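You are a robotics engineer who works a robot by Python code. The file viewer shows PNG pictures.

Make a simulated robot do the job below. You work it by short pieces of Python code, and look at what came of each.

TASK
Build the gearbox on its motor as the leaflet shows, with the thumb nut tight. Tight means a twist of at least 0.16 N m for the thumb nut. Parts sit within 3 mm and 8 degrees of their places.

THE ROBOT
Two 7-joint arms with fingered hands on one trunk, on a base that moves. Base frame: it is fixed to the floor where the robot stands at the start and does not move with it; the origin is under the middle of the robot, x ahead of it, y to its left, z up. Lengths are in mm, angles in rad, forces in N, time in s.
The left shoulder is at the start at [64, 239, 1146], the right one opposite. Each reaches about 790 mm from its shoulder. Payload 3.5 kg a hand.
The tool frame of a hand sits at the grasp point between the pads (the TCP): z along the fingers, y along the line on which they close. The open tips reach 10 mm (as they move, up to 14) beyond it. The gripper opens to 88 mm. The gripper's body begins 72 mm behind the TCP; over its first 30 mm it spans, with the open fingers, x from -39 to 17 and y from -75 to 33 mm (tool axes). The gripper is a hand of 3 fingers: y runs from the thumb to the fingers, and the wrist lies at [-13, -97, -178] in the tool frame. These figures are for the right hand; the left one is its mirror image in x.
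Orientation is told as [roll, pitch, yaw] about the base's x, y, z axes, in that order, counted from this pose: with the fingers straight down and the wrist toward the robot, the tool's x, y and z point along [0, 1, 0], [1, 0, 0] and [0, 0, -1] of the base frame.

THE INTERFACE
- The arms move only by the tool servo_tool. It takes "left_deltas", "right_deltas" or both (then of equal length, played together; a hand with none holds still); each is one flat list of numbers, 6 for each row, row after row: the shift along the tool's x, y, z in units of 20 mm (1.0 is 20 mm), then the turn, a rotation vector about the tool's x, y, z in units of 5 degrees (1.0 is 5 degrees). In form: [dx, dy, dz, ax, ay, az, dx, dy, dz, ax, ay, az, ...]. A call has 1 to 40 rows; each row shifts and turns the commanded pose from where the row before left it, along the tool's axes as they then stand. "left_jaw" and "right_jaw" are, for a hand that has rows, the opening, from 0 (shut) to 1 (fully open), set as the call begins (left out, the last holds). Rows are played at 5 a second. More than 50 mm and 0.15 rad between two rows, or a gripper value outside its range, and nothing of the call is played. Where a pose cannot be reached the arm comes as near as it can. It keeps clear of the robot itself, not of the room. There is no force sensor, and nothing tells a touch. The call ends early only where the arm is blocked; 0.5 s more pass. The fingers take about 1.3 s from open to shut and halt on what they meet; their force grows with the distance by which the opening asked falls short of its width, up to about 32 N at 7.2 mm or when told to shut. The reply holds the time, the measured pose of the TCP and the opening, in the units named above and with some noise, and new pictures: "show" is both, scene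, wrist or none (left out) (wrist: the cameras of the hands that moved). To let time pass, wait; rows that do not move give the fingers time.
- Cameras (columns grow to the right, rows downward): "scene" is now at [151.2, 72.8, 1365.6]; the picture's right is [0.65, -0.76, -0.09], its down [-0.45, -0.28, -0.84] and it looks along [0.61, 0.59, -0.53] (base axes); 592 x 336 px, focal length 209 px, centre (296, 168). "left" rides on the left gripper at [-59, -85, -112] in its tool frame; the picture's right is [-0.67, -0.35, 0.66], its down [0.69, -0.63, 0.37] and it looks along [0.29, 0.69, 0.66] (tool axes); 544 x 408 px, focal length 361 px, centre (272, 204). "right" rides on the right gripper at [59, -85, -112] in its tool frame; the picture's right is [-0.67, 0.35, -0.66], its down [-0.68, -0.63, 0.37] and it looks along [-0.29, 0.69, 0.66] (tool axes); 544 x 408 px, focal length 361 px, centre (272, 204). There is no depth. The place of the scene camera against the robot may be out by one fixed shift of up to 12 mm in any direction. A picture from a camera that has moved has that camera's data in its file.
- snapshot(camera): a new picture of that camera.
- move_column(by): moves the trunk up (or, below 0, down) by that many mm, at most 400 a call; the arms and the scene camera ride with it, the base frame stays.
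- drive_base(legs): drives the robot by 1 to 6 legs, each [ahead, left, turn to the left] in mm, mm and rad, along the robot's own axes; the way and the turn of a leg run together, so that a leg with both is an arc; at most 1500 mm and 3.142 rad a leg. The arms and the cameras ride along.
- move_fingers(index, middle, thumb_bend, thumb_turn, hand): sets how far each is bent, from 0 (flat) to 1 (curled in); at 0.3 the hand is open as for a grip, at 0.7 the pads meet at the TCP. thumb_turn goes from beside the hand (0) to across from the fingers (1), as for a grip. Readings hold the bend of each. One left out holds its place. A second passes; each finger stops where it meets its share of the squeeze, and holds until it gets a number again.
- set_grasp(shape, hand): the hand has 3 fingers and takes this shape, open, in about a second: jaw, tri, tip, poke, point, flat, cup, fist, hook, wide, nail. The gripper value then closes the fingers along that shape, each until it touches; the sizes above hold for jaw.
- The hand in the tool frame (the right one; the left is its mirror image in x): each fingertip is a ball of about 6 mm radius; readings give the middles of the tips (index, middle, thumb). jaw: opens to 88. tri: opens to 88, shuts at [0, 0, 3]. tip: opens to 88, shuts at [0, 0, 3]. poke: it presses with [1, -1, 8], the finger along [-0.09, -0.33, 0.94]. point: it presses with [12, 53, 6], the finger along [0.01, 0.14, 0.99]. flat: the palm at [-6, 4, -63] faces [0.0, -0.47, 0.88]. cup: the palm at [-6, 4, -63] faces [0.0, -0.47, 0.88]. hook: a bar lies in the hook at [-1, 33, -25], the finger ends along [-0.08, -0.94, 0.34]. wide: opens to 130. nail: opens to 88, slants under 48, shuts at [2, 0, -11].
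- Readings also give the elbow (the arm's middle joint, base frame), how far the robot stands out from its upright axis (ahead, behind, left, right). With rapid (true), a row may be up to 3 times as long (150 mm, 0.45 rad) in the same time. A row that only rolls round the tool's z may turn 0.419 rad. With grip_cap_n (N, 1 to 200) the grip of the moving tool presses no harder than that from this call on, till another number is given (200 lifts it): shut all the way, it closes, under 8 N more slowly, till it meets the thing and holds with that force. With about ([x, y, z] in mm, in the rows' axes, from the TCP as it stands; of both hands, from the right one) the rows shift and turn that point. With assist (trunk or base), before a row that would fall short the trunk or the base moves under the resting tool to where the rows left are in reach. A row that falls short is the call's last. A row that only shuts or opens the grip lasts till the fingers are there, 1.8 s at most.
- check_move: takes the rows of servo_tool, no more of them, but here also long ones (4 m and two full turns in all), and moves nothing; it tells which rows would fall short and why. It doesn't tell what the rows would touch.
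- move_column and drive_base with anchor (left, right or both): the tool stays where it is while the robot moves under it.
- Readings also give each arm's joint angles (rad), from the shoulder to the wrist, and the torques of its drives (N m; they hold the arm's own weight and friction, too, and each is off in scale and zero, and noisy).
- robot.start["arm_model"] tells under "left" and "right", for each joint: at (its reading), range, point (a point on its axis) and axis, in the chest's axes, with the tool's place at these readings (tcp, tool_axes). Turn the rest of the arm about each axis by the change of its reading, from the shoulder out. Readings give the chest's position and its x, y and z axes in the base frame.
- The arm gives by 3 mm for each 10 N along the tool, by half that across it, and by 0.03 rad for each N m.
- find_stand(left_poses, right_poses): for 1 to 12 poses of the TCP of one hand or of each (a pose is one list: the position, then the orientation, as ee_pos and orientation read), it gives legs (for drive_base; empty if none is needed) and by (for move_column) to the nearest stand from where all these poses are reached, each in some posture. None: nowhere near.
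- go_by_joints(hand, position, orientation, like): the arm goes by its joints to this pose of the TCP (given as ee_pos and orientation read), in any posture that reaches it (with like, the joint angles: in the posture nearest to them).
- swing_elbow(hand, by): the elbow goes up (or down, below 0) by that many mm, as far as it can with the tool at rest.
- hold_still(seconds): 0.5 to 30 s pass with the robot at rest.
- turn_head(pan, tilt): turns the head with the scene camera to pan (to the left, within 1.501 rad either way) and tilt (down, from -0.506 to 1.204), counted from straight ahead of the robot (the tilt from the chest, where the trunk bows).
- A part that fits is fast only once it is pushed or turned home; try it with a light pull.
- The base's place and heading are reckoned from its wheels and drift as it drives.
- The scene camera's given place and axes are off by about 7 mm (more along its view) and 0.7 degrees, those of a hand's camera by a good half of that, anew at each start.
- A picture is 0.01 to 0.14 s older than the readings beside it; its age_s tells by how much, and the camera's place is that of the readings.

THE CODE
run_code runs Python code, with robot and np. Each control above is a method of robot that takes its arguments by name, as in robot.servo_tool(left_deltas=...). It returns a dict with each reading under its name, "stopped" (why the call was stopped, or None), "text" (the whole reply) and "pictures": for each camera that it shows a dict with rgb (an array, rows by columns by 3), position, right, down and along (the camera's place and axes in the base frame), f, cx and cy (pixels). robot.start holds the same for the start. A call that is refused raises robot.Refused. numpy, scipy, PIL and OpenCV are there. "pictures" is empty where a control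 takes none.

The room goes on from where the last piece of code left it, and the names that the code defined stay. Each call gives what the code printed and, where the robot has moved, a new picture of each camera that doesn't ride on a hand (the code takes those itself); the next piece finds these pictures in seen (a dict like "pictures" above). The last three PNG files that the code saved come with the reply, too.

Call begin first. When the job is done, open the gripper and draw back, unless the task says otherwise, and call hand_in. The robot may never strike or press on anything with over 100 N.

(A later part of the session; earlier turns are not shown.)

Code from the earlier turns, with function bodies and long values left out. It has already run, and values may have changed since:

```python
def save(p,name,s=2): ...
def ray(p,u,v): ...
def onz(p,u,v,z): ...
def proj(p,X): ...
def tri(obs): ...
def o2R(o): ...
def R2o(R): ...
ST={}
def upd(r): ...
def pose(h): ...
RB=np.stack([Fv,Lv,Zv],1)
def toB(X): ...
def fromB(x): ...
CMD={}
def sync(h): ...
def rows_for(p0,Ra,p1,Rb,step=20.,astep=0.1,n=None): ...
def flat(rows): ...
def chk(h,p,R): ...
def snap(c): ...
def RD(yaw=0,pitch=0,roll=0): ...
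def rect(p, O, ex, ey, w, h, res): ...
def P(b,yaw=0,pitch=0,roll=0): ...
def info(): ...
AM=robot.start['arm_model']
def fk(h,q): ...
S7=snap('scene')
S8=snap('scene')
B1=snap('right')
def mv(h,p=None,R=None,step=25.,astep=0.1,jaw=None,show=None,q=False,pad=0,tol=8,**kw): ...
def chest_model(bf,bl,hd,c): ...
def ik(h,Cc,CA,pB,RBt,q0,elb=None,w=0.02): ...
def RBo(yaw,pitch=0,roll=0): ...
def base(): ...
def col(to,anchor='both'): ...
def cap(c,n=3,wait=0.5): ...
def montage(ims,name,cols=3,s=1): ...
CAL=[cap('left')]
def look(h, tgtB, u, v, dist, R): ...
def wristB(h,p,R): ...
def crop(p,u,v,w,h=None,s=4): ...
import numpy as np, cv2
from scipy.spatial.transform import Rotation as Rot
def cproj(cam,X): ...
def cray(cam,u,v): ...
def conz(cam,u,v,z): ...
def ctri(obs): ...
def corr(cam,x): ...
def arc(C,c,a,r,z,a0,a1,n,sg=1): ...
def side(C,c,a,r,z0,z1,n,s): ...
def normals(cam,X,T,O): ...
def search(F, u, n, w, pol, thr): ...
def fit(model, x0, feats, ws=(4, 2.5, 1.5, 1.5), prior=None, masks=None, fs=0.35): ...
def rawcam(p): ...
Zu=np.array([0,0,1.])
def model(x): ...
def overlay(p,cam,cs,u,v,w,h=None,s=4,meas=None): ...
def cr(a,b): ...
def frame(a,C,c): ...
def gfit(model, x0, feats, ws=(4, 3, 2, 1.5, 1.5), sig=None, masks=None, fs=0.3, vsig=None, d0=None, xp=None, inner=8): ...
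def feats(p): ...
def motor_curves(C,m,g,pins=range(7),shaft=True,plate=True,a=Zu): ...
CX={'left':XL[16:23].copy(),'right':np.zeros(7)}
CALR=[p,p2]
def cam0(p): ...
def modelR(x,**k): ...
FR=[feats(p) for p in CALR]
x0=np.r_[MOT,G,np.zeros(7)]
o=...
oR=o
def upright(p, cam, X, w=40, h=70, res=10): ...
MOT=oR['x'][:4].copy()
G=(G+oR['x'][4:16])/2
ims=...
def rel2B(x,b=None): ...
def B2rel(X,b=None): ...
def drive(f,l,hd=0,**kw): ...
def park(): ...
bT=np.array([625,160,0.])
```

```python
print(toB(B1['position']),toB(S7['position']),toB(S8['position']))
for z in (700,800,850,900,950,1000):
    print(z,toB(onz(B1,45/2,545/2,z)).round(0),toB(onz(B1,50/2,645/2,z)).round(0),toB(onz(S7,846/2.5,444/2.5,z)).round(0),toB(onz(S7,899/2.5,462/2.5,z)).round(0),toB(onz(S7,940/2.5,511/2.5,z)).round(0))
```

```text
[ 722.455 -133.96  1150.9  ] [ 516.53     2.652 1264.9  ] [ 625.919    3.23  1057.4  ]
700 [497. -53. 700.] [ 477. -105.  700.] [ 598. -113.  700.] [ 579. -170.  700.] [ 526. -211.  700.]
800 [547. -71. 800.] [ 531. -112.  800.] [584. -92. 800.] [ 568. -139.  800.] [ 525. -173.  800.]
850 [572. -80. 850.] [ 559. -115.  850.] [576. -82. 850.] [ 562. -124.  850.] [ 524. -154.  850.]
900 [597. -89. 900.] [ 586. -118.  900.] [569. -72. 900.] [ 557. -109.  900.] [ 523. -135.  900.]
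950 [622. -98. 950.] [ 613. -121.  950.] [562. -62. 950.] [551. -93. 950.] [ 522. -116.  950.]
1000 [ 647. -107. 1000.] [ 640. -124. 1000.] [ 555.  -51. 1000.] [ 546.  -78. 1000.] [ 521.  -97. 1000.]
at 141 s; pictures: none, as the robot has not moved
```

```python
drive(570,155,0); info()
drive(615,160,0); info()
a=cap('left'); save(a,'a.png',2); TR=[a]
```

```text
base [565.311 151.526  -0.001] []
base [565. 152.] hd -0.1 chest [ 627.  150. 1038.] x [ 0.959 -0.004 -0.284] trunk [-125.0, 329.0] out [667.0, 259.0, 490.0, 546.0]
  left [1190.4  439.8 1029.7] ori [ 0.2  0.  -0.6] elb [ 823.  561. 1216.] q [-0.515, 2.496, 0.899, 1.471, 2.199, -1.079, 0.876]
  right [ 899.   -32.2 1100.5] ori [ 0.   0.  10.1] elb [ 767. -336. 1200.] q [2.466, 1.669, -1.084, 2.45, -1.759, 1.923, -2.522]
base [618.582 155.794  -0.003] []
base [619. 156.] hd -0.2 chest [ 679.  158. 1037.] x [ 0.958 -0.004 -0.287] trunk [-125.0, 329.0] out [671.0, 258.0, 490.0, 546.0]
  left [1242.6  447.3 1027.4] ori [ 0.2  0.2 -0.7] elb [ 873.  569. 1216.] q [-0.517, 2.499, 0.901, 1.468, 2.201, -1.079, 0.874]
  right [ 953.9  -23.7 1099.3] ori [ 0.1  0.2 10.2] elb [ 818. -327. 1198.] q [2.464, 1.669, -1.086, 2.449, -1.761, 1.923, -2.524]
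at 145 s; pictures: scene, a.png
```

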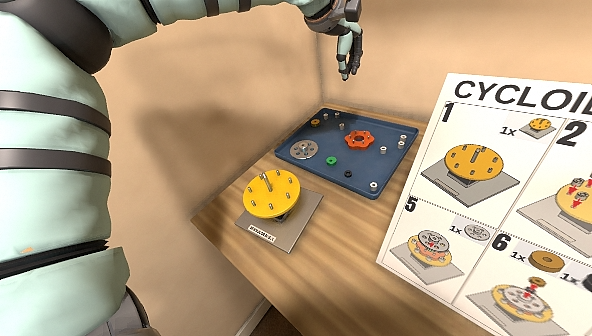

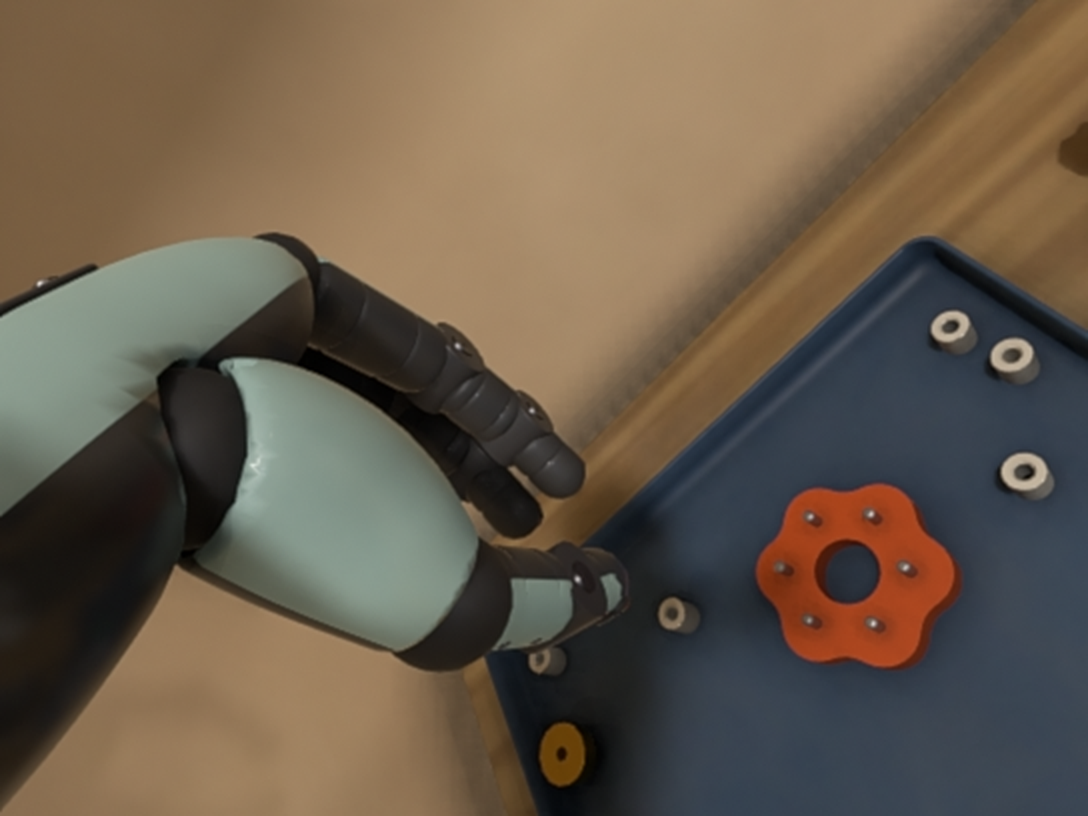

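```python
def lmv(b_,R=None,chunk=50,cang=0.25,lim=606,**kw):
    p0,Ra=CMD['left']; p1=fromB(b_); R=Ra if R is None else R
    assert wristB('left',p1,R)[1]<612, 'wrist near wall'
    rv=Rot.from_matrix(Ra.T@R).as_rotvec(); n=int(max(1,np.ceil(np.linalg.norm(p1-p0)/chunk),np.ceil(np.linalg.norm(rv)/cang)))
    q=kw.pop('q',False)
    for i in range(1,n+1):
        r=mv('left',p0+(p1-p0)*i/n,Ra@Rot.from_rotvec(rv*i/n).as_matrix(),q=q or i<n,**kw)
        if toB(ST['left_elbow'])[1]>lim: print('elbow',toB(ST['left_elbow'])); raise RuntimeError('elbow near wall')
    return r
for b_,y in [((1290,420,940),0),((1290,560,940),0),((1290,580,930),25),((1210,520,930),0)]:
    lmv(b_,RD(y)); TR.append(cap('left'))
montage([p['rgb'] for p in TR[1:]],'a.png',cols=2,s=1.3)
```

```text
left B [1279.   425.2  955.9] err [-11.    5.2  15.9] rot [-0.1 -0.1  0.2] w 14.3 elb [ 924.  575. 1130.]
!! ['t: 148.0', 'left hand out of reach, approached as far as the arm can: row 2 (row 2: joint 1, 2 at its end (1 is at the shoulder); short by 15.0 mm and 0.0 rad)', "left joints allow a turn about the tool's z of: [0.524, 0.0]"]
Traceback (most recent call last):
  File "code41", line 12, in <module>
    lmv(b_,RD(y)); TR.append(cap('left'))
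    ~~~^^^^^^^^^^
  File "code41", line 8, in lmv
    r=mv('left',p0+(p1-p0)*i/n,Ra@Rot.from_rotvec(rv*i/n).as_matrix(),q=q or i<n,**kw)
  File "code19", line 21, in mv
    raise RuntimeError('move fell short')
RuntimeError: move fell short
at 148 s; pictures: scene
```

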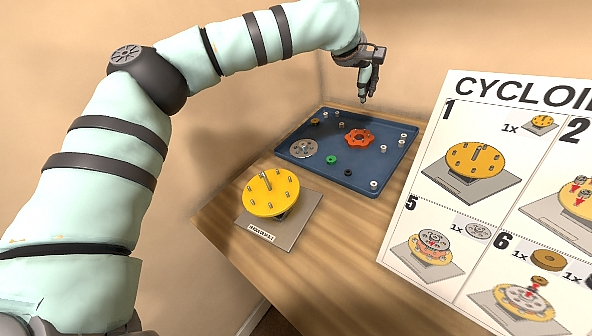

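```python
info()
def swivel_scan(stand,c,pB,R,h='left',seeds=None):
    Cc,CA=chest_model(*stand,c); S=Cc+CA@np.array([48.6,238.3,4.9]); W=np.array(pB)+R@np.array([12.7,-96.9,-177.8])
    d=np.linalg.norm(W-S); u=(W-S)/d; a=(302.5**2-287.5**2+d*d)/(2*d); rr=np.sqrt(max(302.5**2-a*a,1))
    e1=np.cross(Zu,u); e1/=np.linalg.norm(e1); e2=np.cross(u,e1); out=[]
    for ang in (-60,-30,0,30,60,80):
        el=S+a*u+rr*(np.cos(np.radians(ang))*e1+np.sin(np.radians(ang))*e2); best=None
        for q0 in ([1.5+ang/60,0.9,-1.0-ang/60*0.5,1.6,2.0,-1.6,1.5],):
            q,e,e_=ik('left',Cc,CA,np.array(pB),R,np.array(q0),el,w=0.3)
        rg=np.array(AM[h]['range']); m=np.minimum(q-rg[:,0],rg[:,1]-q)
        out.append(f"{ang}:l{e_[1]:.0f},z{e_[2]:.0f},m{m.min():.2f}j{m.argmin()+1}{'!' if e>2 else ''}")
    return d,out
for st,pB,ys in [((460,50,15),(982,484,915),(-60,-30,0,30,60)),((460,50,0),(982,484,915),(-60,0,60)),((619,156,0),(1373,565,850),(0,25)),((619,156,0),(1360,345,850),(-30,0,30)),((619,156,0),(1282,440,850),(0,)),((619,156,0),(1176,465,850),(-60,0,60))]:
    for y in ys:
        d,out=swivel_scan(st,-100,pB,RBo(y)); print(st,pB,y,round(d),*out)
```

```text
base [618. 156.] hd -0.2 chest [ 677.  159. 1036.] x [ 0.958 -0.004 -0.287] trunk [-125.0, 329.0] out [706.0, 258.0, 491.0, 546.0]
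  left [1279.   425.2  955.9] ori [-0.1 -0.1  0.2] elb [ 924.  575. 1130.] q [-1.133, 2.548, 1.574, 1.375, 1.817, -1.215, 1.045]
  right [ 950.5  -23.4 1100.5] ori [ 0.1 -0.1 10.1] elb [ 817. -325. 1194.] q [2.484, 1.669, -1.091, 2.445, -1.758, 1.93, -2.527]
(460, 50, 15) (982, 484, 915) -60 524 -60:l514,z942,m0.45j6 -30:l555,z993,m0.51j5 0:l569,z1062,m0.27j5 30:l559,z1119,m0.02j5! 60:l554,z1131,m0.02j5! 80:l551,z1136,m0.02j5!
(460, 50, 15) (982, 484, 915) -30 474 -60:l518,z910,m0.68j6 -30:l570,z974,m0.89j5 0:l586,z1062,m0.70j5 30:l565,z1153,m0.36j5 60:l532,z1203,m0.02j5! 80:l522,z1213,m0.02j5!
(460, 50, 15) (982, 484, 915) 0 435 -60:l508,z891,m0.64j6 -30:l570,z963,m0.80j4 0:l589,z1063,m0.78j4 30:l564,z1165,m0.57j3 60:l520,z1224,m0.02j3! 80:l514,z1226,m0.02j3!
(460, 50, 15) (982, 484, 915) 30 422 -60:l488,z885,m0.34j6 -30:l556,z960,m0.73j4 0:l579,z1063,m0.71j4 30:l553,z1169,m0.61j3 60:l497,z1238,m0.02j3! 80:l489,z1241,m0.02j3!
(460, 50, 15) (982, 484, 915) 60 440 -60:l486,z902,m0.02j6! -30:l531,z964,m0.17j6 0:l556,z1063,m0.64j7 30:l532,z1165,m0.69j3 60:l461,z1245,m0.03j3 80:l452,z1246,m0.02j3!
(460, 50, 0) (982, 484, 915) -60 480 -60:l518,z915,m0.28j6 -30:l562,z977,m0.43j5 0:l574,z1062,m0.22j5 30:l559,z1136,m0.02j5! 60:l550,z1158,m0.02j5! 80:l545,z1167,m0.02j5!
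(460, 50, 0) (982, 484, 915) 0 388 -60:l509,z873,m0.49j6 -30:l570,z953,m0.62j4 0:l584,z1063,m0.63j4 30:l549,z1172,m0.46j2 60:l558,z1156,m0.02j3! 80:l551,z1166,m0.02j3!
(460, 50, 0) (982, 484, 915) 60 383 -60:l526,z914,m0.02j6! -30:l545,z957,m0.02j6 0:l565,z1063,m0.56j4 30:l536,z1176,m0.23j3 60:l514,z1204,m0.02j3! 80:l503,z1210,m0.02j3!
(619, 156, 0) (1373, 565, 850) 0 583 -60:l516,z981,m0.58j4! -30:l535,z1000,m0.58j4! 0:l544,z1027,m0.58j4! 30:l540,z1055,m0.57j4! 60:l523,z1080,m0.16j5! 80:l517,z1083,m0.02j5!
(619, 156, 0) (1373, 565, 850) 25 574 -60:l504,z963,m0.72j4 -30:l531,z990,m0.72j4 0:l543,z1027,m0.72j4 30:l537,z1067,m0.72j4! 60:l512,z1099,m0.31j3! 80:l493,z1109,m0.02j3!
(619, 156, 0) (1360, 345, 850) -30 560 -60:l450,z941,m0.89j2 -30:l488,z977,m0.90j4 0:l504,z1027,m0.91j4 30:l494,z1081,m0.62j5 60:l461,z1122,m0.02j5! 80:l456,z1125,m0.02j5!
(619, 156, 0) (1360, 345, 850) 0 541 -60:l437,z922,m0.83j2 -30:l482,z966,m1.06j4 0:l501,z1028,m1.07j4 30:l488,z1092,m0.82j3 60:l444,z1144,m0.24j3 80:l417,z1157,m0.02j3!
(619, 156, 0) (1360, 345, 850) 30 554 -60:l403,z933,m0.74j2 -30:l443,z972,m0.95j2 0:l461,z1027,m0.97j4 30:l449,z1085,m0.84j3 60:l409,z1132,m0.29j3! 80:l380,z1146,m0.02j3!
(619, 156, 0) (1282, 440, 850) 0 466 -60:l515,z870,m0.89j6 -30:l582,z937,m0.96j4 0:l608,z1028,m0.94j4 30:l588,z1122,m0.72j3 60:l523,z1195,m0.02j3 80:l517,z1196,m0.02j3!
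(619, 156, 0) (1176, 465, 850) -60 446 -60:l569,z861,m0.60j6 -30:l635,z932,m0.77j5 0:l660,z1028,m0.58j5 30:l640,z1127,m0.23j5 60:l614,z1170,m0.02j5! 80:l603,z1182,m0.02j5!
(619, 156, 0) (1176, 465, 850) 0 366 -60:l551,z828,m0.50j4 -30:l634,z913,m0.50j4 0:l665,z1028,m0.49j4 30:l639,z1146,m0.47j4 60:l599,z1199,m0.02j3! 80:l588,z1204,m0.02j3!
(619, 156, 0) (1176, 465, 850) 60 394 -60:l571,z880,m0.02j6! -30:l597,z941,m0.02j6! 0:l613,z1028,m0.16j7 30:l587,z1141,m0.29j7 60:l513,z1224,m0.02j3 80:l501,z1226,m0.02j3!
at 148 s; pictures: none, as the robot has not moved
```

```python
lmv((1245,500,1040),RD(0))
drive(520,110,0); drive(300,0,0); info()
lmv((800,350,1080),RD(0)); info()
Cc=toB(ST['chest position']); CA=RB.T@np.array(ST['chest axes']).T
qn,e,el=ik('left',Cc,CA,np.array([830,330,1040.]),RBo(0),np.array([1.5,0.9,-1.0,1.6,2.0,-1.6,1.5]),np.array([520,480,1080.]),w=0.3); print(qn,e,el)
```

```text
left B [1245.2  501.7 1040.9] err [0.2 1.7 0.9] rot [-0.2  0.  -0.3] w 14.3 elb [ 876.  604. 1169.]
base [521.039 109.892  -0.009] []
base [301.785   8.796  -0.006] []
base [302.   9.] hd -0.3 chest [ 364.    7. 1035.] x [ 0.957 -0.008 -0.289] trunk [-122.0, 332.0] out [674.0, 261.0, 518.0, 546.0]
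  left [ 933.6  346.3 1040.8] ori [-0.2 -0.1 -0.6] elb [ 564.  450. 1167.] q [-0.827, 2.37, 1.36, 1.344, 2.114, -1.311, 0.819]
  right [ 637.4 -177.5 1099.5] ori [ 0.2 -0.1  9.9] elb [ 504. -481. 1197.] q [2.468, 1.665, -1.072, 2.44, -1.763, 1.939, -2.531]
left B [ 800.2  350.7 1080.3] err [0.2 0.7 0.3] rot [-0.2 -0.2  0.1] w 14.3 elb [ 474.  509. 1153.]
base [302.   9.] hd -0.3 chest [ 363.    6. 1036.] x [ 0.957 -0.008 -0.288] trunk [-122.0, 332.0] out [540.0, 261.0, 577.0, 545.0]
  left [ 800.2  350.7 1080.3] ori [-0.2 -0.2  0.1] elb [ 474.  509. 1153.] q [-0.534, 2.014, 1.361, 1.841, 2.196, -1.639, 1.131]
  right [ 637.  -177.2 1099.7] ori [ 0.2 -0.1  9.9] elb [ 504. -481. 1197.] q [2.466, 1.665, -1.073, 2.44, -1.763, 1.939, -2.532]
[ 1.296  1.605 -0.411  1.963  2.055 -1.853  1.323] 0.766745638639093 [ 539.505  513.714 1089.579]
at 158 s; pictures: scene
```

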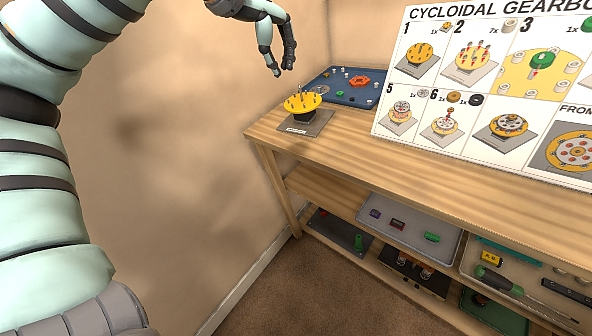

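```python
r=upd(robot.go_by_joints(hand='left',position=[float(x) for x in fromB([830,330,1060])],orientation=[float(x) for x in R2o(RD(0))],like=[float(x) for x in qn]))
sync('left'); info()
lmv((922,290,1030),RD(0)); info()
```

```text
base [302.   9.] hd -0.3 chest [ 363.    7. 1033.] x [ 0.957 -0.008 -0.291] trunk [-122.0, 332.0] out [570.0, 261.0, 574.0, 545.0]
  left [ 830.1  329.6 1060.9] ori [-0.1  0.1  0.3] elb [ 545.  510. 1095.] q [1.424, 1.606, -0.468, 1.929, 2.128, -1.93, 1.356]
  right [ 636.3 -176.9 1100.4] ori [ 0.2 -0.2  9.9] elb [ 506. -477. 1194.] q [2.477, 1.663, -1.073, 2.436, -1.761, 1.946, -2.534]
left B [ 920.7  290.6 1029.4] err [-1.3  0.6 -0.6] rot [-0.1  0.  -0.3] w 14.3 elb [ 627.  463. 1064.]
base [302.   9.] hd -0.3 chest [ 365.    6. 1033.] x [ 0.957 -0.008 -0.292] trunk [-122.0, 332.0] out [661.0, 261.0, 533.0, 546.0]
  left [ 920.7  290.6 1029.4] ori [-0.1  0.  -0.3] elb [ 627.  463. 1064.] q [1.536, 1.271, -0.604, 1.676, 1.881, -1.955, 1.316]
  right [ 636.4 -177.2 1100.4] ori [ 0.2 -0.2  9.9] elb [ 500. -479. 1194.] q [2.478, 1.663, -1.072, 2.438, -1.759, 1.948, -2.534]
at 164 s; pictures: scene
```

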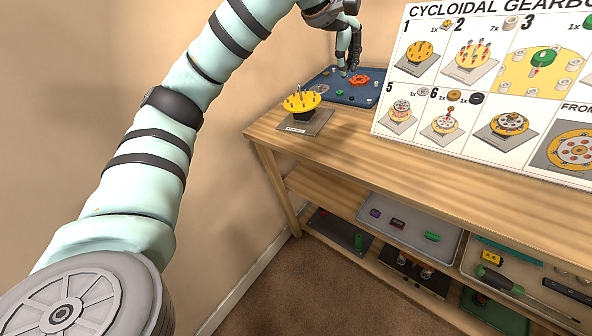

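```python
def elbow_to(z,h='left',tol=12):
    d=z-ST[h+'_elbow'][2]
    if abs(d)>tol:
        r=upd(robot.swing_elbow(hand=h,by=float(d))); sync(h); print('elbow',toB(ST[h+'_elbow']).round(0),'q',ST[h+'_joint angles'])
lmv((945,355,1030),RD(0)); elbow_to(1110)
drive(400,60,0); drive(490,75,0); info()
TR=[]
for b_,y in [((1150,470,950),0),((1120,440,920),-20),((1160,560,930),10)]:
    lmv(b_,RD(y)); TR.append(cap('left'))
montage([p['rgb'] for p in TR],'a.png',cols=2,s=1.3)
```

```text
left B [ 945.3  355.9 1029.8] err [ 0.3  0.9 -0.2] rot [-0.2  0.  -0.4] w 14.3 elb [ 621.  469. 1060.]
elbow [ 599.  476. 1108.] q [1.696, 1.422, -0.944, 1.489, 1.911, -1.62, 0.981]
base [397.48   56.842  -0.011] []
base [493.338  77.593   0.   ] []
base [493.  78.] hd 0.0 chest [ 553.   75. 1036.] x [ 0.957  0.002 -0.289] trunk [-123.0, 332.0] out [685.0, 259.0, 537.0, 546.0]
  left [1131.2  431.  1030.8] ori [-0.2 -0.   0.3] elb [ 786.  550. 1105.] q [1.7, 1.428, -0.939, 1.494, 1.913, -1.625, 0.984]
  right [ 827.1 -104.8 1100.1] ori [ 0.2 -0.1 10.5] elb [ 697. -406. 1193.] q [2.47, 1.665, -1.07, 2.443, -1.759, 1.941, -2.531]
left B [1150.4  469.6  948.8] err [ 0.4 -0.4 -1.2] rot [-0.2  0.1  0.3] w 14.3 elb [ 779.  560. 1075.]
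left B [1120.5  440.7  919.2] err [ 0.5  0.7 -0.8] rot [0.3 0.  0.2] w 14.3 elb [ 759.  572. 1060.]
left B [1160.2  560.4  929.5] err [ 0.2  0.4 -0.5] rot [-0.2  0.1 -0. ] w 14.3 elb [ 775.  564. 1062.]
at 177 s; pictures: scene, a.png
```

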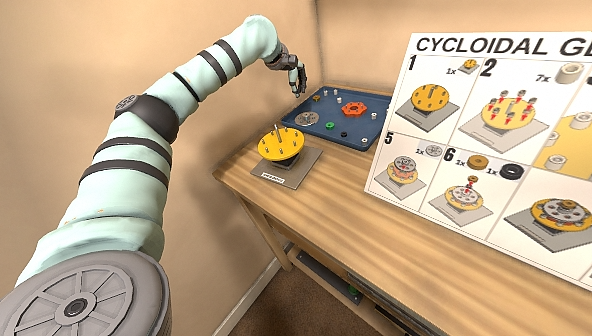

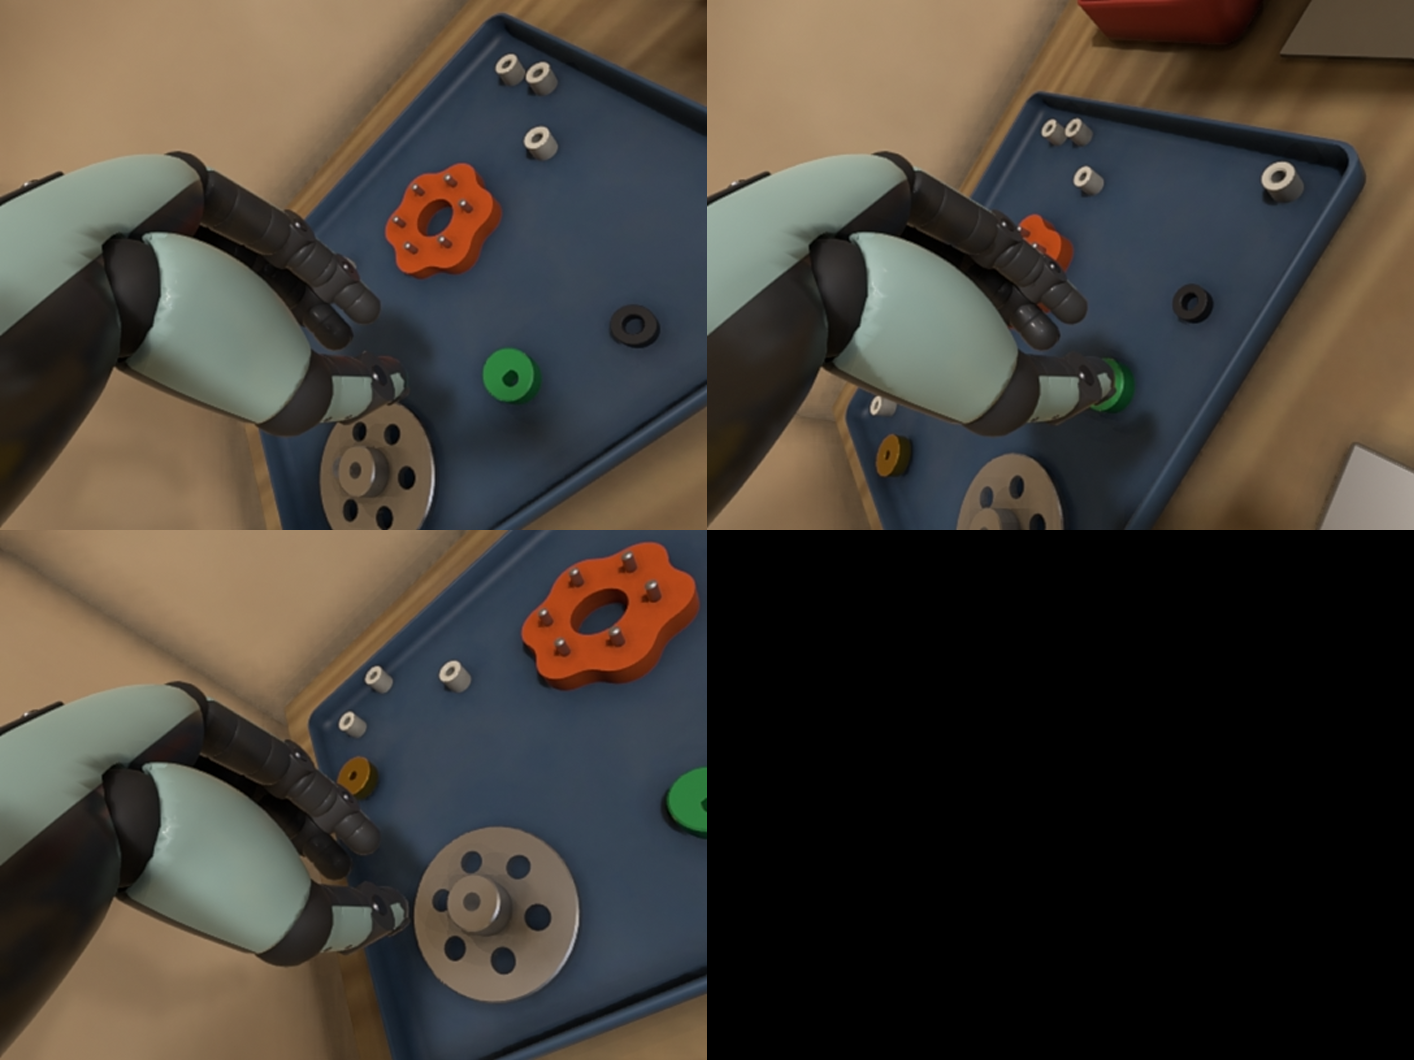

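```python
for b_,y in [((1150,410,920),-35),((1170,400,940),-10)]:
    lmv(b_,RD(y)); TR.append(cap('left'))
def topview(p,cam,z,f0,f1,l0,l1,res):
    fs,ls=np.meshgrid(f1-(np.arange(int((f1-f0)*res))+.5)/res,l1-(np.arange(int((l1-l0)*res))+.5)/res,indexing='ij')
    X=np.stack([fs,ls,np.full_like(fs,z)],-1); uv=cproj(cam,X).astype(np.float32)
    uv[((X-cam[0])@cam[1][:,2])<=0]=-10
    return cv2.remap(p['imf'],uv[...,0],uv[...,1],cv2.INTER_CUBIC).clip(0,255).astype(np.uint8)
def grid(im,f0,f1,l0,l1,res,st=50):
    for f in range(int(np.ceil(f0/st))*st,int(f1),st):
        y=int((f1-f)*res); cv2.line(im,(0,y),(12,y),(255,255,255),1); cv2.putText(im,str(f),(14,y+4),0,0.4,(255,255,255),1)
        for l in range(int(np.ceil(l0/st))*st,int(l1),st): cv2.drawMarker(im,(int((l1-l)*res),y),(255,0,255),cv2.MARKER_CROSS,5,1)
    for l in range(int(np.ceil(l0/st))*st,int(l1),st): cv2.putText(im,str(l),(int((l1-l)*res)-12,12),0,0.4,(255,255,255),1)
    return im
box=(1080,1420,230,660,1.6)
montage([grid(topview(p,cam0(p),848,*box),*box) for p in (TR[0],TR[2],TR[3],TR[4])],'a.png',cols=2)
montage([TR[3]['rgb'],TR[4]['rgb']],'b.png',cols=2,s=1.3)
```

```text
left B [1148.9  411.1  918.4] err [-1.1  1.1 -1.6] rot [ 0.1 -0.2  0.1] w 14.3 elb [ 801.  550. 1043.]
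left B [1170.5  401.   940.2] err [0.5 1.  0.2] rot [0.  0.1 0.3] w 14.3 elb [ 813.  538. 1063.]
at 184 s; pictures: scene, a.png, b.png
```

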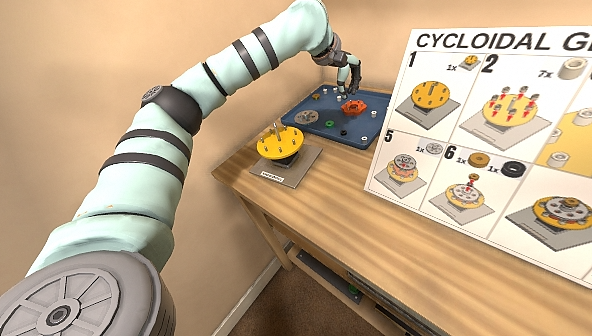

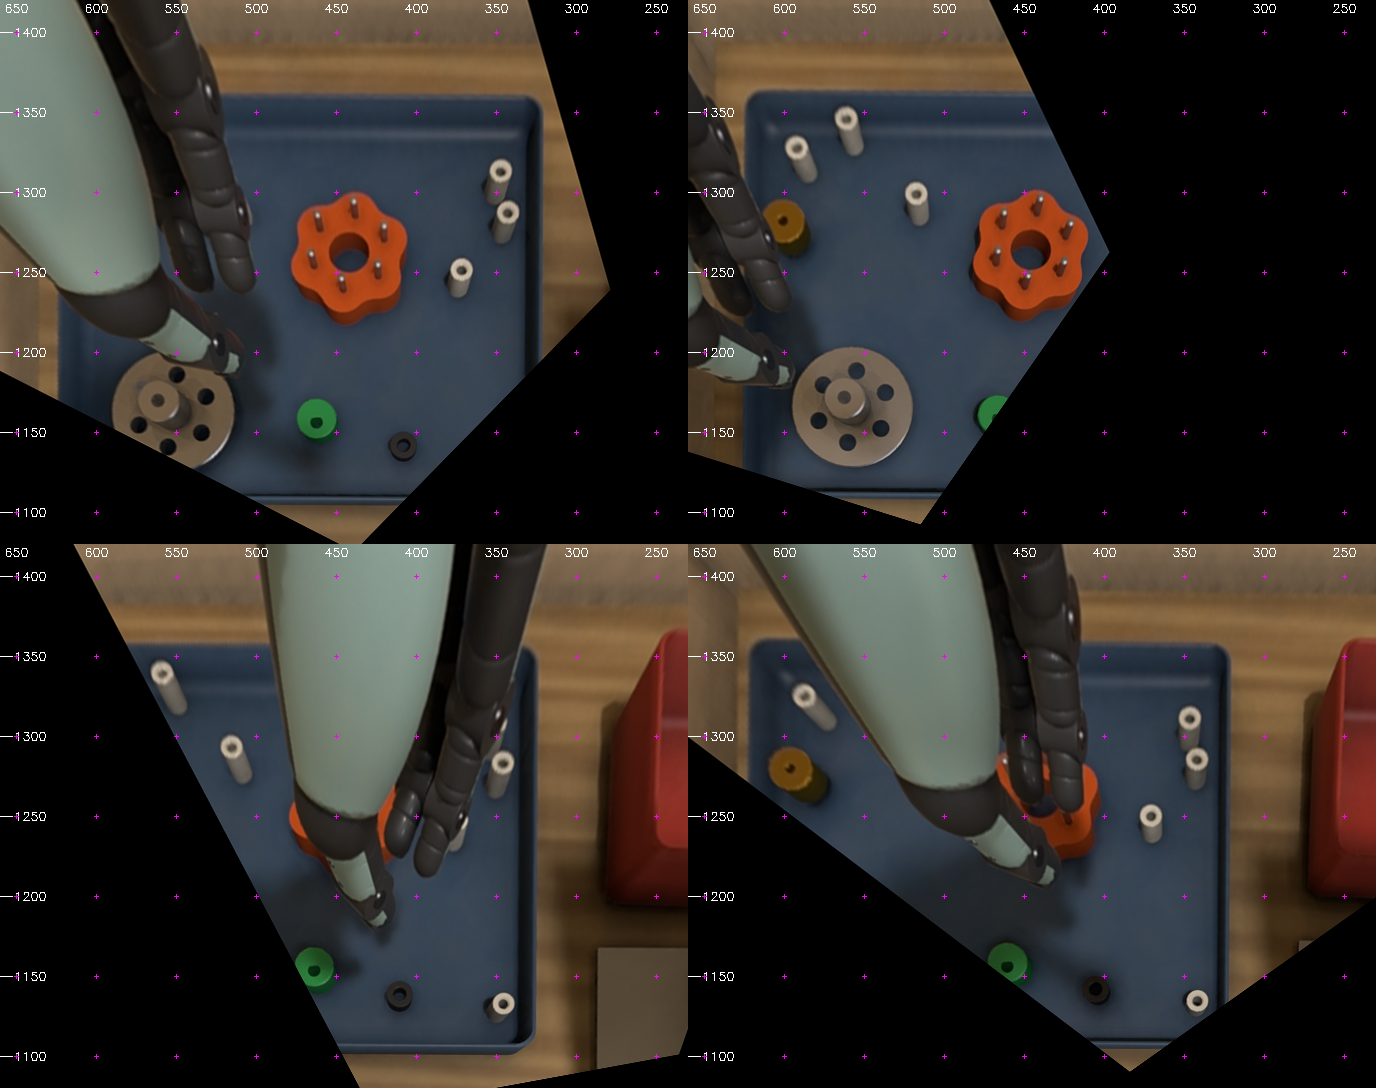

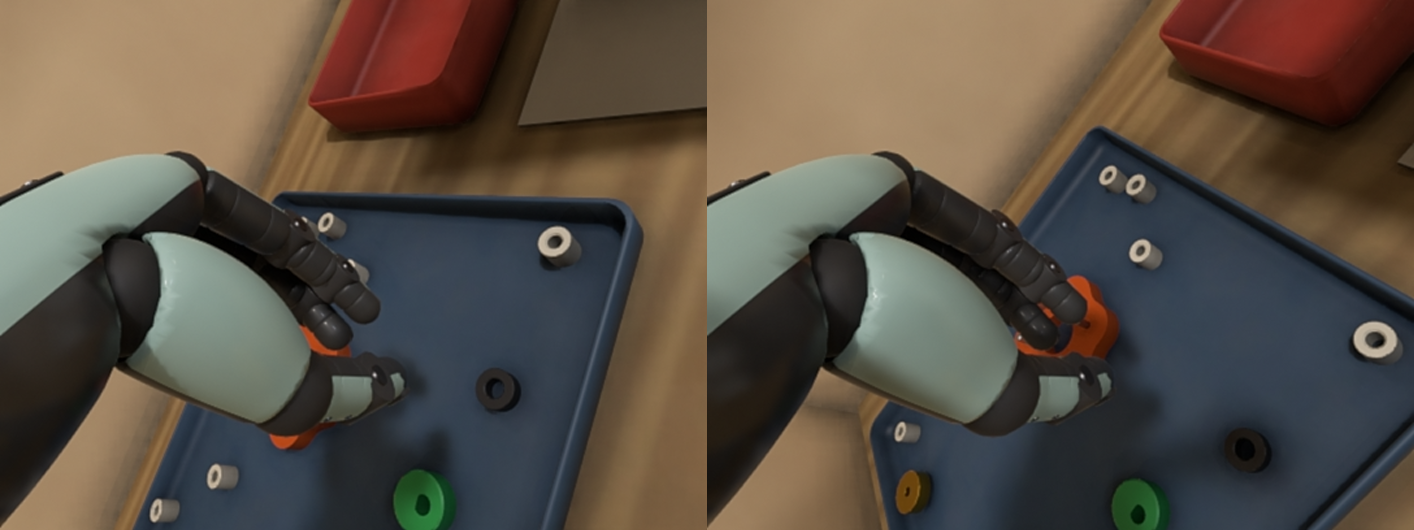

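```python
def ring_curves(C,c,a,ro,ri,h,fn='lum',pol=1,thr=15,hole=True,bottom=True,rim=False):
    cs=[(arc(C,c,a,ro,h,95,265,16),fn,pol,thr)]+[(side(C,c,a,ro,1.5,h-1.5,7,s),fn,pol,thr) for s in(1,-1)]
    if bottom: cs+=[(arc(C,c,a,ro,0,-75,75,14),fn,pol,thr)]
    if hole: cs+=[(arc(C,c,a,ri,h,0,340,18),fn,-pol,thr)]
    if rim: cs+=[(arc(C,c,a,ro,h,-75,75,12),fn,pol,thr)]
    return cs
ROL={'A':(1134,343),'B':(1250,372),'C':(1285,343),'D':(1312,347),'E':(1296,517),'F':(1344,560),'G':(1327,590)}
vis_=[(0,'BCD'),(1,'ABCD'),(2,'EFG'),(3,'AEF'),(4,'ABCDG')]
keys=list(ROL)
def mod(x):
    out=[]
    for i,ks in vis_:
        cam=cam0(TR[i]); cs=[]
        for k in ks:
            j=keys.index(k); cs+=ring_curves(cam[0],np.r_[x[4+2*j:6+2*j],x[0]],Zu,x[1],x[2],x[3])
        out.append((cam,cs))
    return out
for n,ob in dict(A=[(1,1281-707,176),(3,555,240),(4,1375-707,340)],B=[(0,538,138),(1,1086-707,177),(4,1143-707,250)],E=[(2,452,672-530),(3,218,475)]).items():
    X,e=ctri([(cam0(TR[i]),u/1.3-.4,v/1.3-.4) for i,u,v in ob]); print(n,X,e)
```

```text
A [1136.788  340.051  837.912] [array([-2.8,  1.3]), array([ 1.4, -0.8]), array([ 1.6, -0.5])]
B [1260.078  369.052  835.209] [array([0.8, 1.4]), array([-1.2, -0. ]), array([ 0.3, -1. ])]
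E [1305.804  518.335  838.129] [array([0.5, 2. ]), array([-1.3, -1.4])]
at 184 s; pictures: none, as the robot has not moved
```

```python
def blobs(p):
    I=p['imf']; m=((I.min(2)>0.55*np.percentile(I.min(2),99.9))&(I[...,2]>0.72*I[...,0])&(I[...,0]>I[...,2])).astype(np.uint8)
    n,lab,st,ce=cv2.connectedComponentsWithStats(m); return [(ce[i],st[i,4]) for i in range(1,n) if 25<st[i,4]<900]
def re_z(fl,cam,z0,z1):
    d=np.r_[fl,z0]-cam[0]; return (cam[0]+d*(z1-cam[0][2])/d[2])[:2]
init={}
for i,ks in [(4,'ABCD'),(2,'EFG')]:
    for k in ks: init[k]=re_z(ROL[k],cam0(TR[i]),848,838)
print(init)
x0=np.r_[825,6.5,3,13,np.concatenate([init[k] for k in keys])]
FT=[feats(TR[i]) for i,_ in vis_]
o=gfit(mod,x0,FT,ws=(5,5,4,3,3),sig=np.r_[5,0,0,0,5*np.ones(14)],vsig=(0.7,0.002))
o=gfit(mod,o['x'],FT,ws=(3,2,2,1.5,1.5),sig=np.r_[5,1,1,2,5*np.ones(14)],vsig=(0.7,0.002),d0=o['D']); print(o['x'],o['sd'],o['q'],o['D'].round(1))
ims=[]
for (i,ks),(cam,cs),d in zip(vis_,mod(o['x']),o['D']):
    cam=corr(cam,d)
    for k in ks:
        j=keys.index(k); u,v=cproj(cam,np.r_[o['x'][4+2*j:6+2*j],o['x'][0]+6]); ims.append(overlay(TR[i],cam,cs,u,v,44,44,5))
montage(ims,'a.png',cols=6)
```

```text
{'A': array([1136.925,  342.09 ]), 'B': array([1258.753,  372.547]), 'C': array([1295.512,  342.09 ]), 'D': array([1323.869,  346.291]), 'E': array([1307.042,  518.406]), 'F': array([1357.566,  563.666]), 'G': array([1339.672,  595.244])}
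[ 830.923    6.892    3.068   12.928 1135.084  341.998 1253.117  371.591 1289.236  342.236 1315.433  346.801 1300.486  516.88  1348.007  561.33
 1329.533  592.681] [1.189 0.046 0.038 0.118 0.538 0.548 1.111 0.462 1.312 0.578 1.457 0.57  1.316 0.661 1.588 0.878 1.484 1.035] [(164, 0.19), (206, 0.18), (180, 0.22), (172, 0.23), (274, 0.19)] [[ 0.2  0.7  0.3 -0.4  0.2  0.3]
 [-0.9 -0.4  1.  -0.1 -0.2 -0.1]
 [ 1.   0.6 -0.4 -0.3  0.5  0.1]
 [-0.3 -1.2 -0.8  0.4 -0.   0. ]
 [-0.4  0.7 -0.3 -0.1  0.1 -0. ]]
at 184 s; pictures: a.png
```

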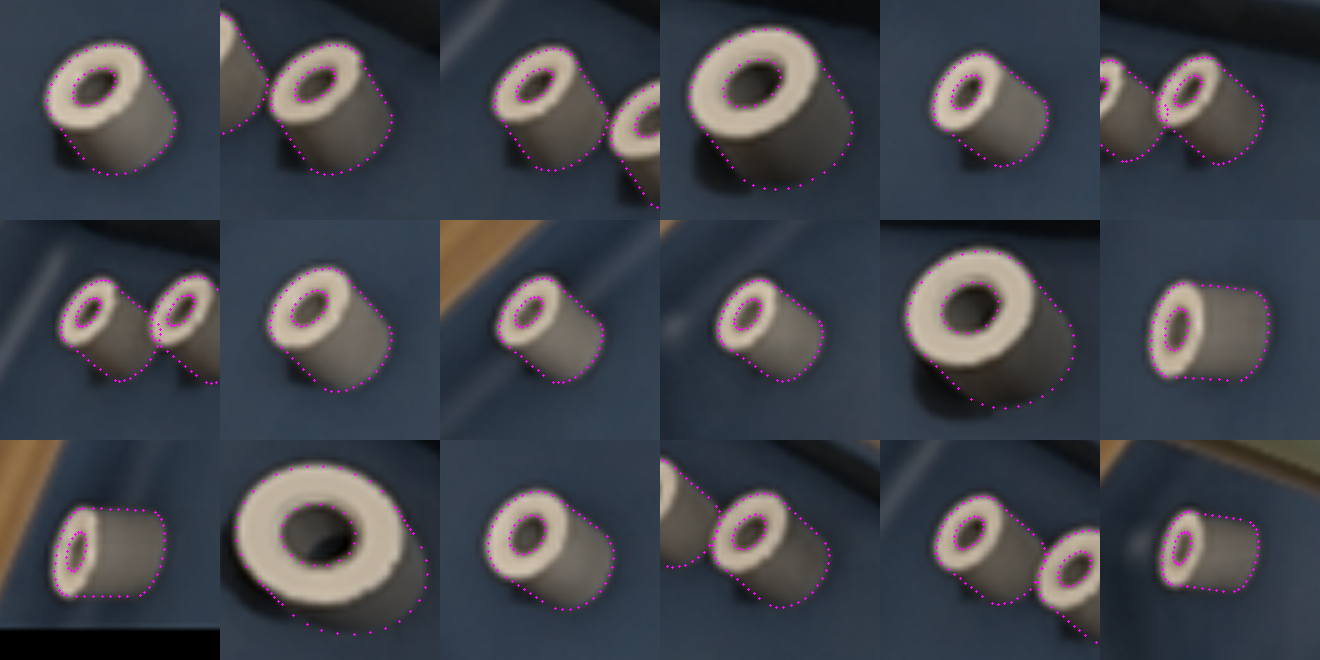

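```python
from scipy.spatial.transform import Rotation as Rot
def meanmount(ps):
    t=np.mean([(p['position']-p['tp'])@p['tR'] for p in ps],0)
    R=Rot.from_matrix([p['tR'].T@np.stack([p['right'],p['down'],p['along']],1) for p in ps]).mean().as_matrix(); return t,R
MNT={'left':meanmount(CAL+TR),'right':meanmount(CALR)}; print(MNT)
def camtool(h): return corr((MNT[h][0],MNT[h][1],361.2),CX[h])
def rawcam(p):
    C1=toB(p['position']); R1=RB.T@np.stack([p['right'],p['down'],p['along']],1)
    t,R=MNT[p['cam']]; C2=toB(p['tp']+p['tR']@t); R2=RB.T@p['tR']@R
    return (C1+C2)/2,Rot.from_matrix([R1,R2]).mean().as_matrix(),p['f']
lmv((1120,520,1000),RD(25,-15))
FI=[]
for j in (0.9,0.6,0.35,0.2,0.05):
    mv('left',jaw=j,pad=5,q=True); p=cap('left'); p['tips']=np.array(ST['left_fingertips']); FI.append(p); print(p['tips'].tolist(),ST['left_gripper_width'])
ct=camtool('left'); print(ct)
def ballc(C,c,r,n=24):
    a=(C-c)/np.linalg.norm(C-c); return arc(np.array([0,0,100.]),c,a,r,0,0,345,n)
ims=[]
for p in FI:
    for k in (0,1,2):
        u,v=cproj(ct,p['tips'][k]); ims.append(overlay(p,ct,[ballc(ct[0],p['tips'][k],6)],u,v,56,56,5))
montage(ims[0::3]+ims[1::3]+ims[2::3],'a.png',cols=5)
```

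```text
{'left': (array([ -58.34 ,  -84.717, -111.449]), array([[-0.67 ,  0.685,  0.285],
       [-0.349, -0.629,  0.694],
       [ 0.655,  0.366,  0.661]])), 'right': (array([  57.817,  -85.348, -111.272]), array([[-0.67 , -0.686, -0.284],
       [ 0.349, -0.629,  0.695],
       [-0.655,  0.366,  0.661]]))}
left B [1120.5  521.2  998.2] err [ 0.5  1.2 -1.8] rot [-0.1 -0.   0.1] w 14.3 elb [ 722.  584. 1103.]
[[-4.0, 44.7, 3.8], [9.3, 44.7, 3.0], [-0.6, -46.3, 2.2]] 78.5
[[-4.2, 33.1, 3.1], [9.2, 33.1, 2.3], [-0.3, -32.7, 3.1]] 53.2
[[-5.3, 20.4, 3.9], [9.4, 21.5, 3.5], [0.0, -22.3, 3.0]] 28.8
[[-4.5, 15.1, 2.8], [9.4, 14.8, 2.5], [-0.1, -15.4, 1.5]] 18.4
[[-4.7, 7.8, 2.7], [9.1, 9.1, 3.2], [0.1, -9.4, 3.6]] 4.6
(array([ -55.86 ,  -86.845, -108.243]), array([[-0.67 ,  0.687,  0.281],
       [-0.352, -0.628,  0.694],
       [ 0.654,  0.366,  0.662]]), np.float64(360.73089251571537))
at 199 s; pictures: scene, a.png
```

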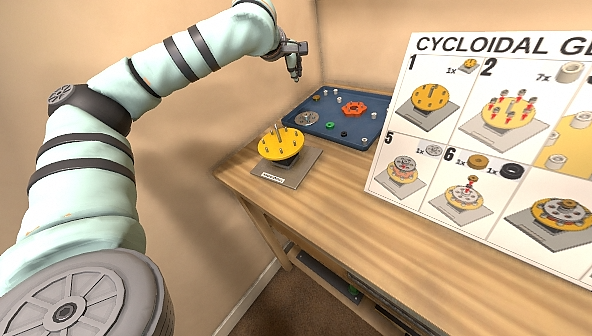

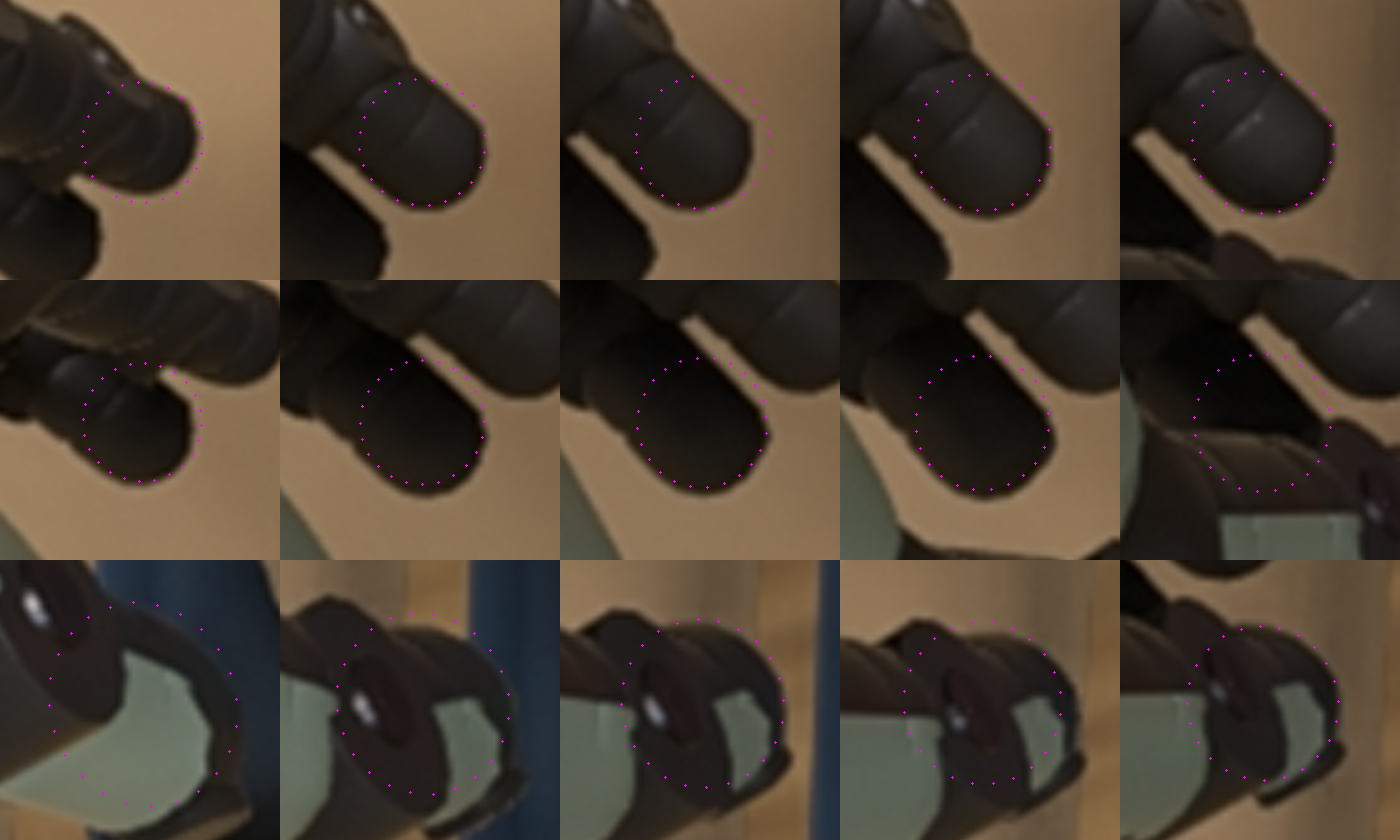

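```python
RG=o['x'][:4].copy(); ROLP={k:o['x'][4+2*j:6+2*j].copy() for j,k in enumerate(keys)}
lmv((1150,430,940),RD(-10))
lmv((1180,385,900),RD(-25)); V1=cap('left')
lmv((1130,380,890),RD(-45)); V2=cap('left')
ims=[]
for z in (838,844,850):
    box=(1095,1165,310,380,6)
    for p in (V1,V2,TR[1]): ims.append(grid(topview(p,cam0(p),z,*box),*box,st=10))
montage(ims,'a.png',cols=3)
```

```text
left B [1151.1  429.9  939.3] err [ 1.1 -0.1 -0.7] rot [0.1 0.1 0.2] w 4.7 elb [ 788.  558. 1070.]
left B [1182.   385.4  900.6] err [2.  0.4 0.6] rot [0.3 0.  0.3] w 4.7 elb [ 825.  526. 1040.]
left B [1130.7  380.3  892.1] err [0.7 0.3 2.1] rot [-0.2 -0.1 -0.1] w 4.7 elb [ 799.  551. 1029.]
at 206 s; pictures: scene, a.png
```

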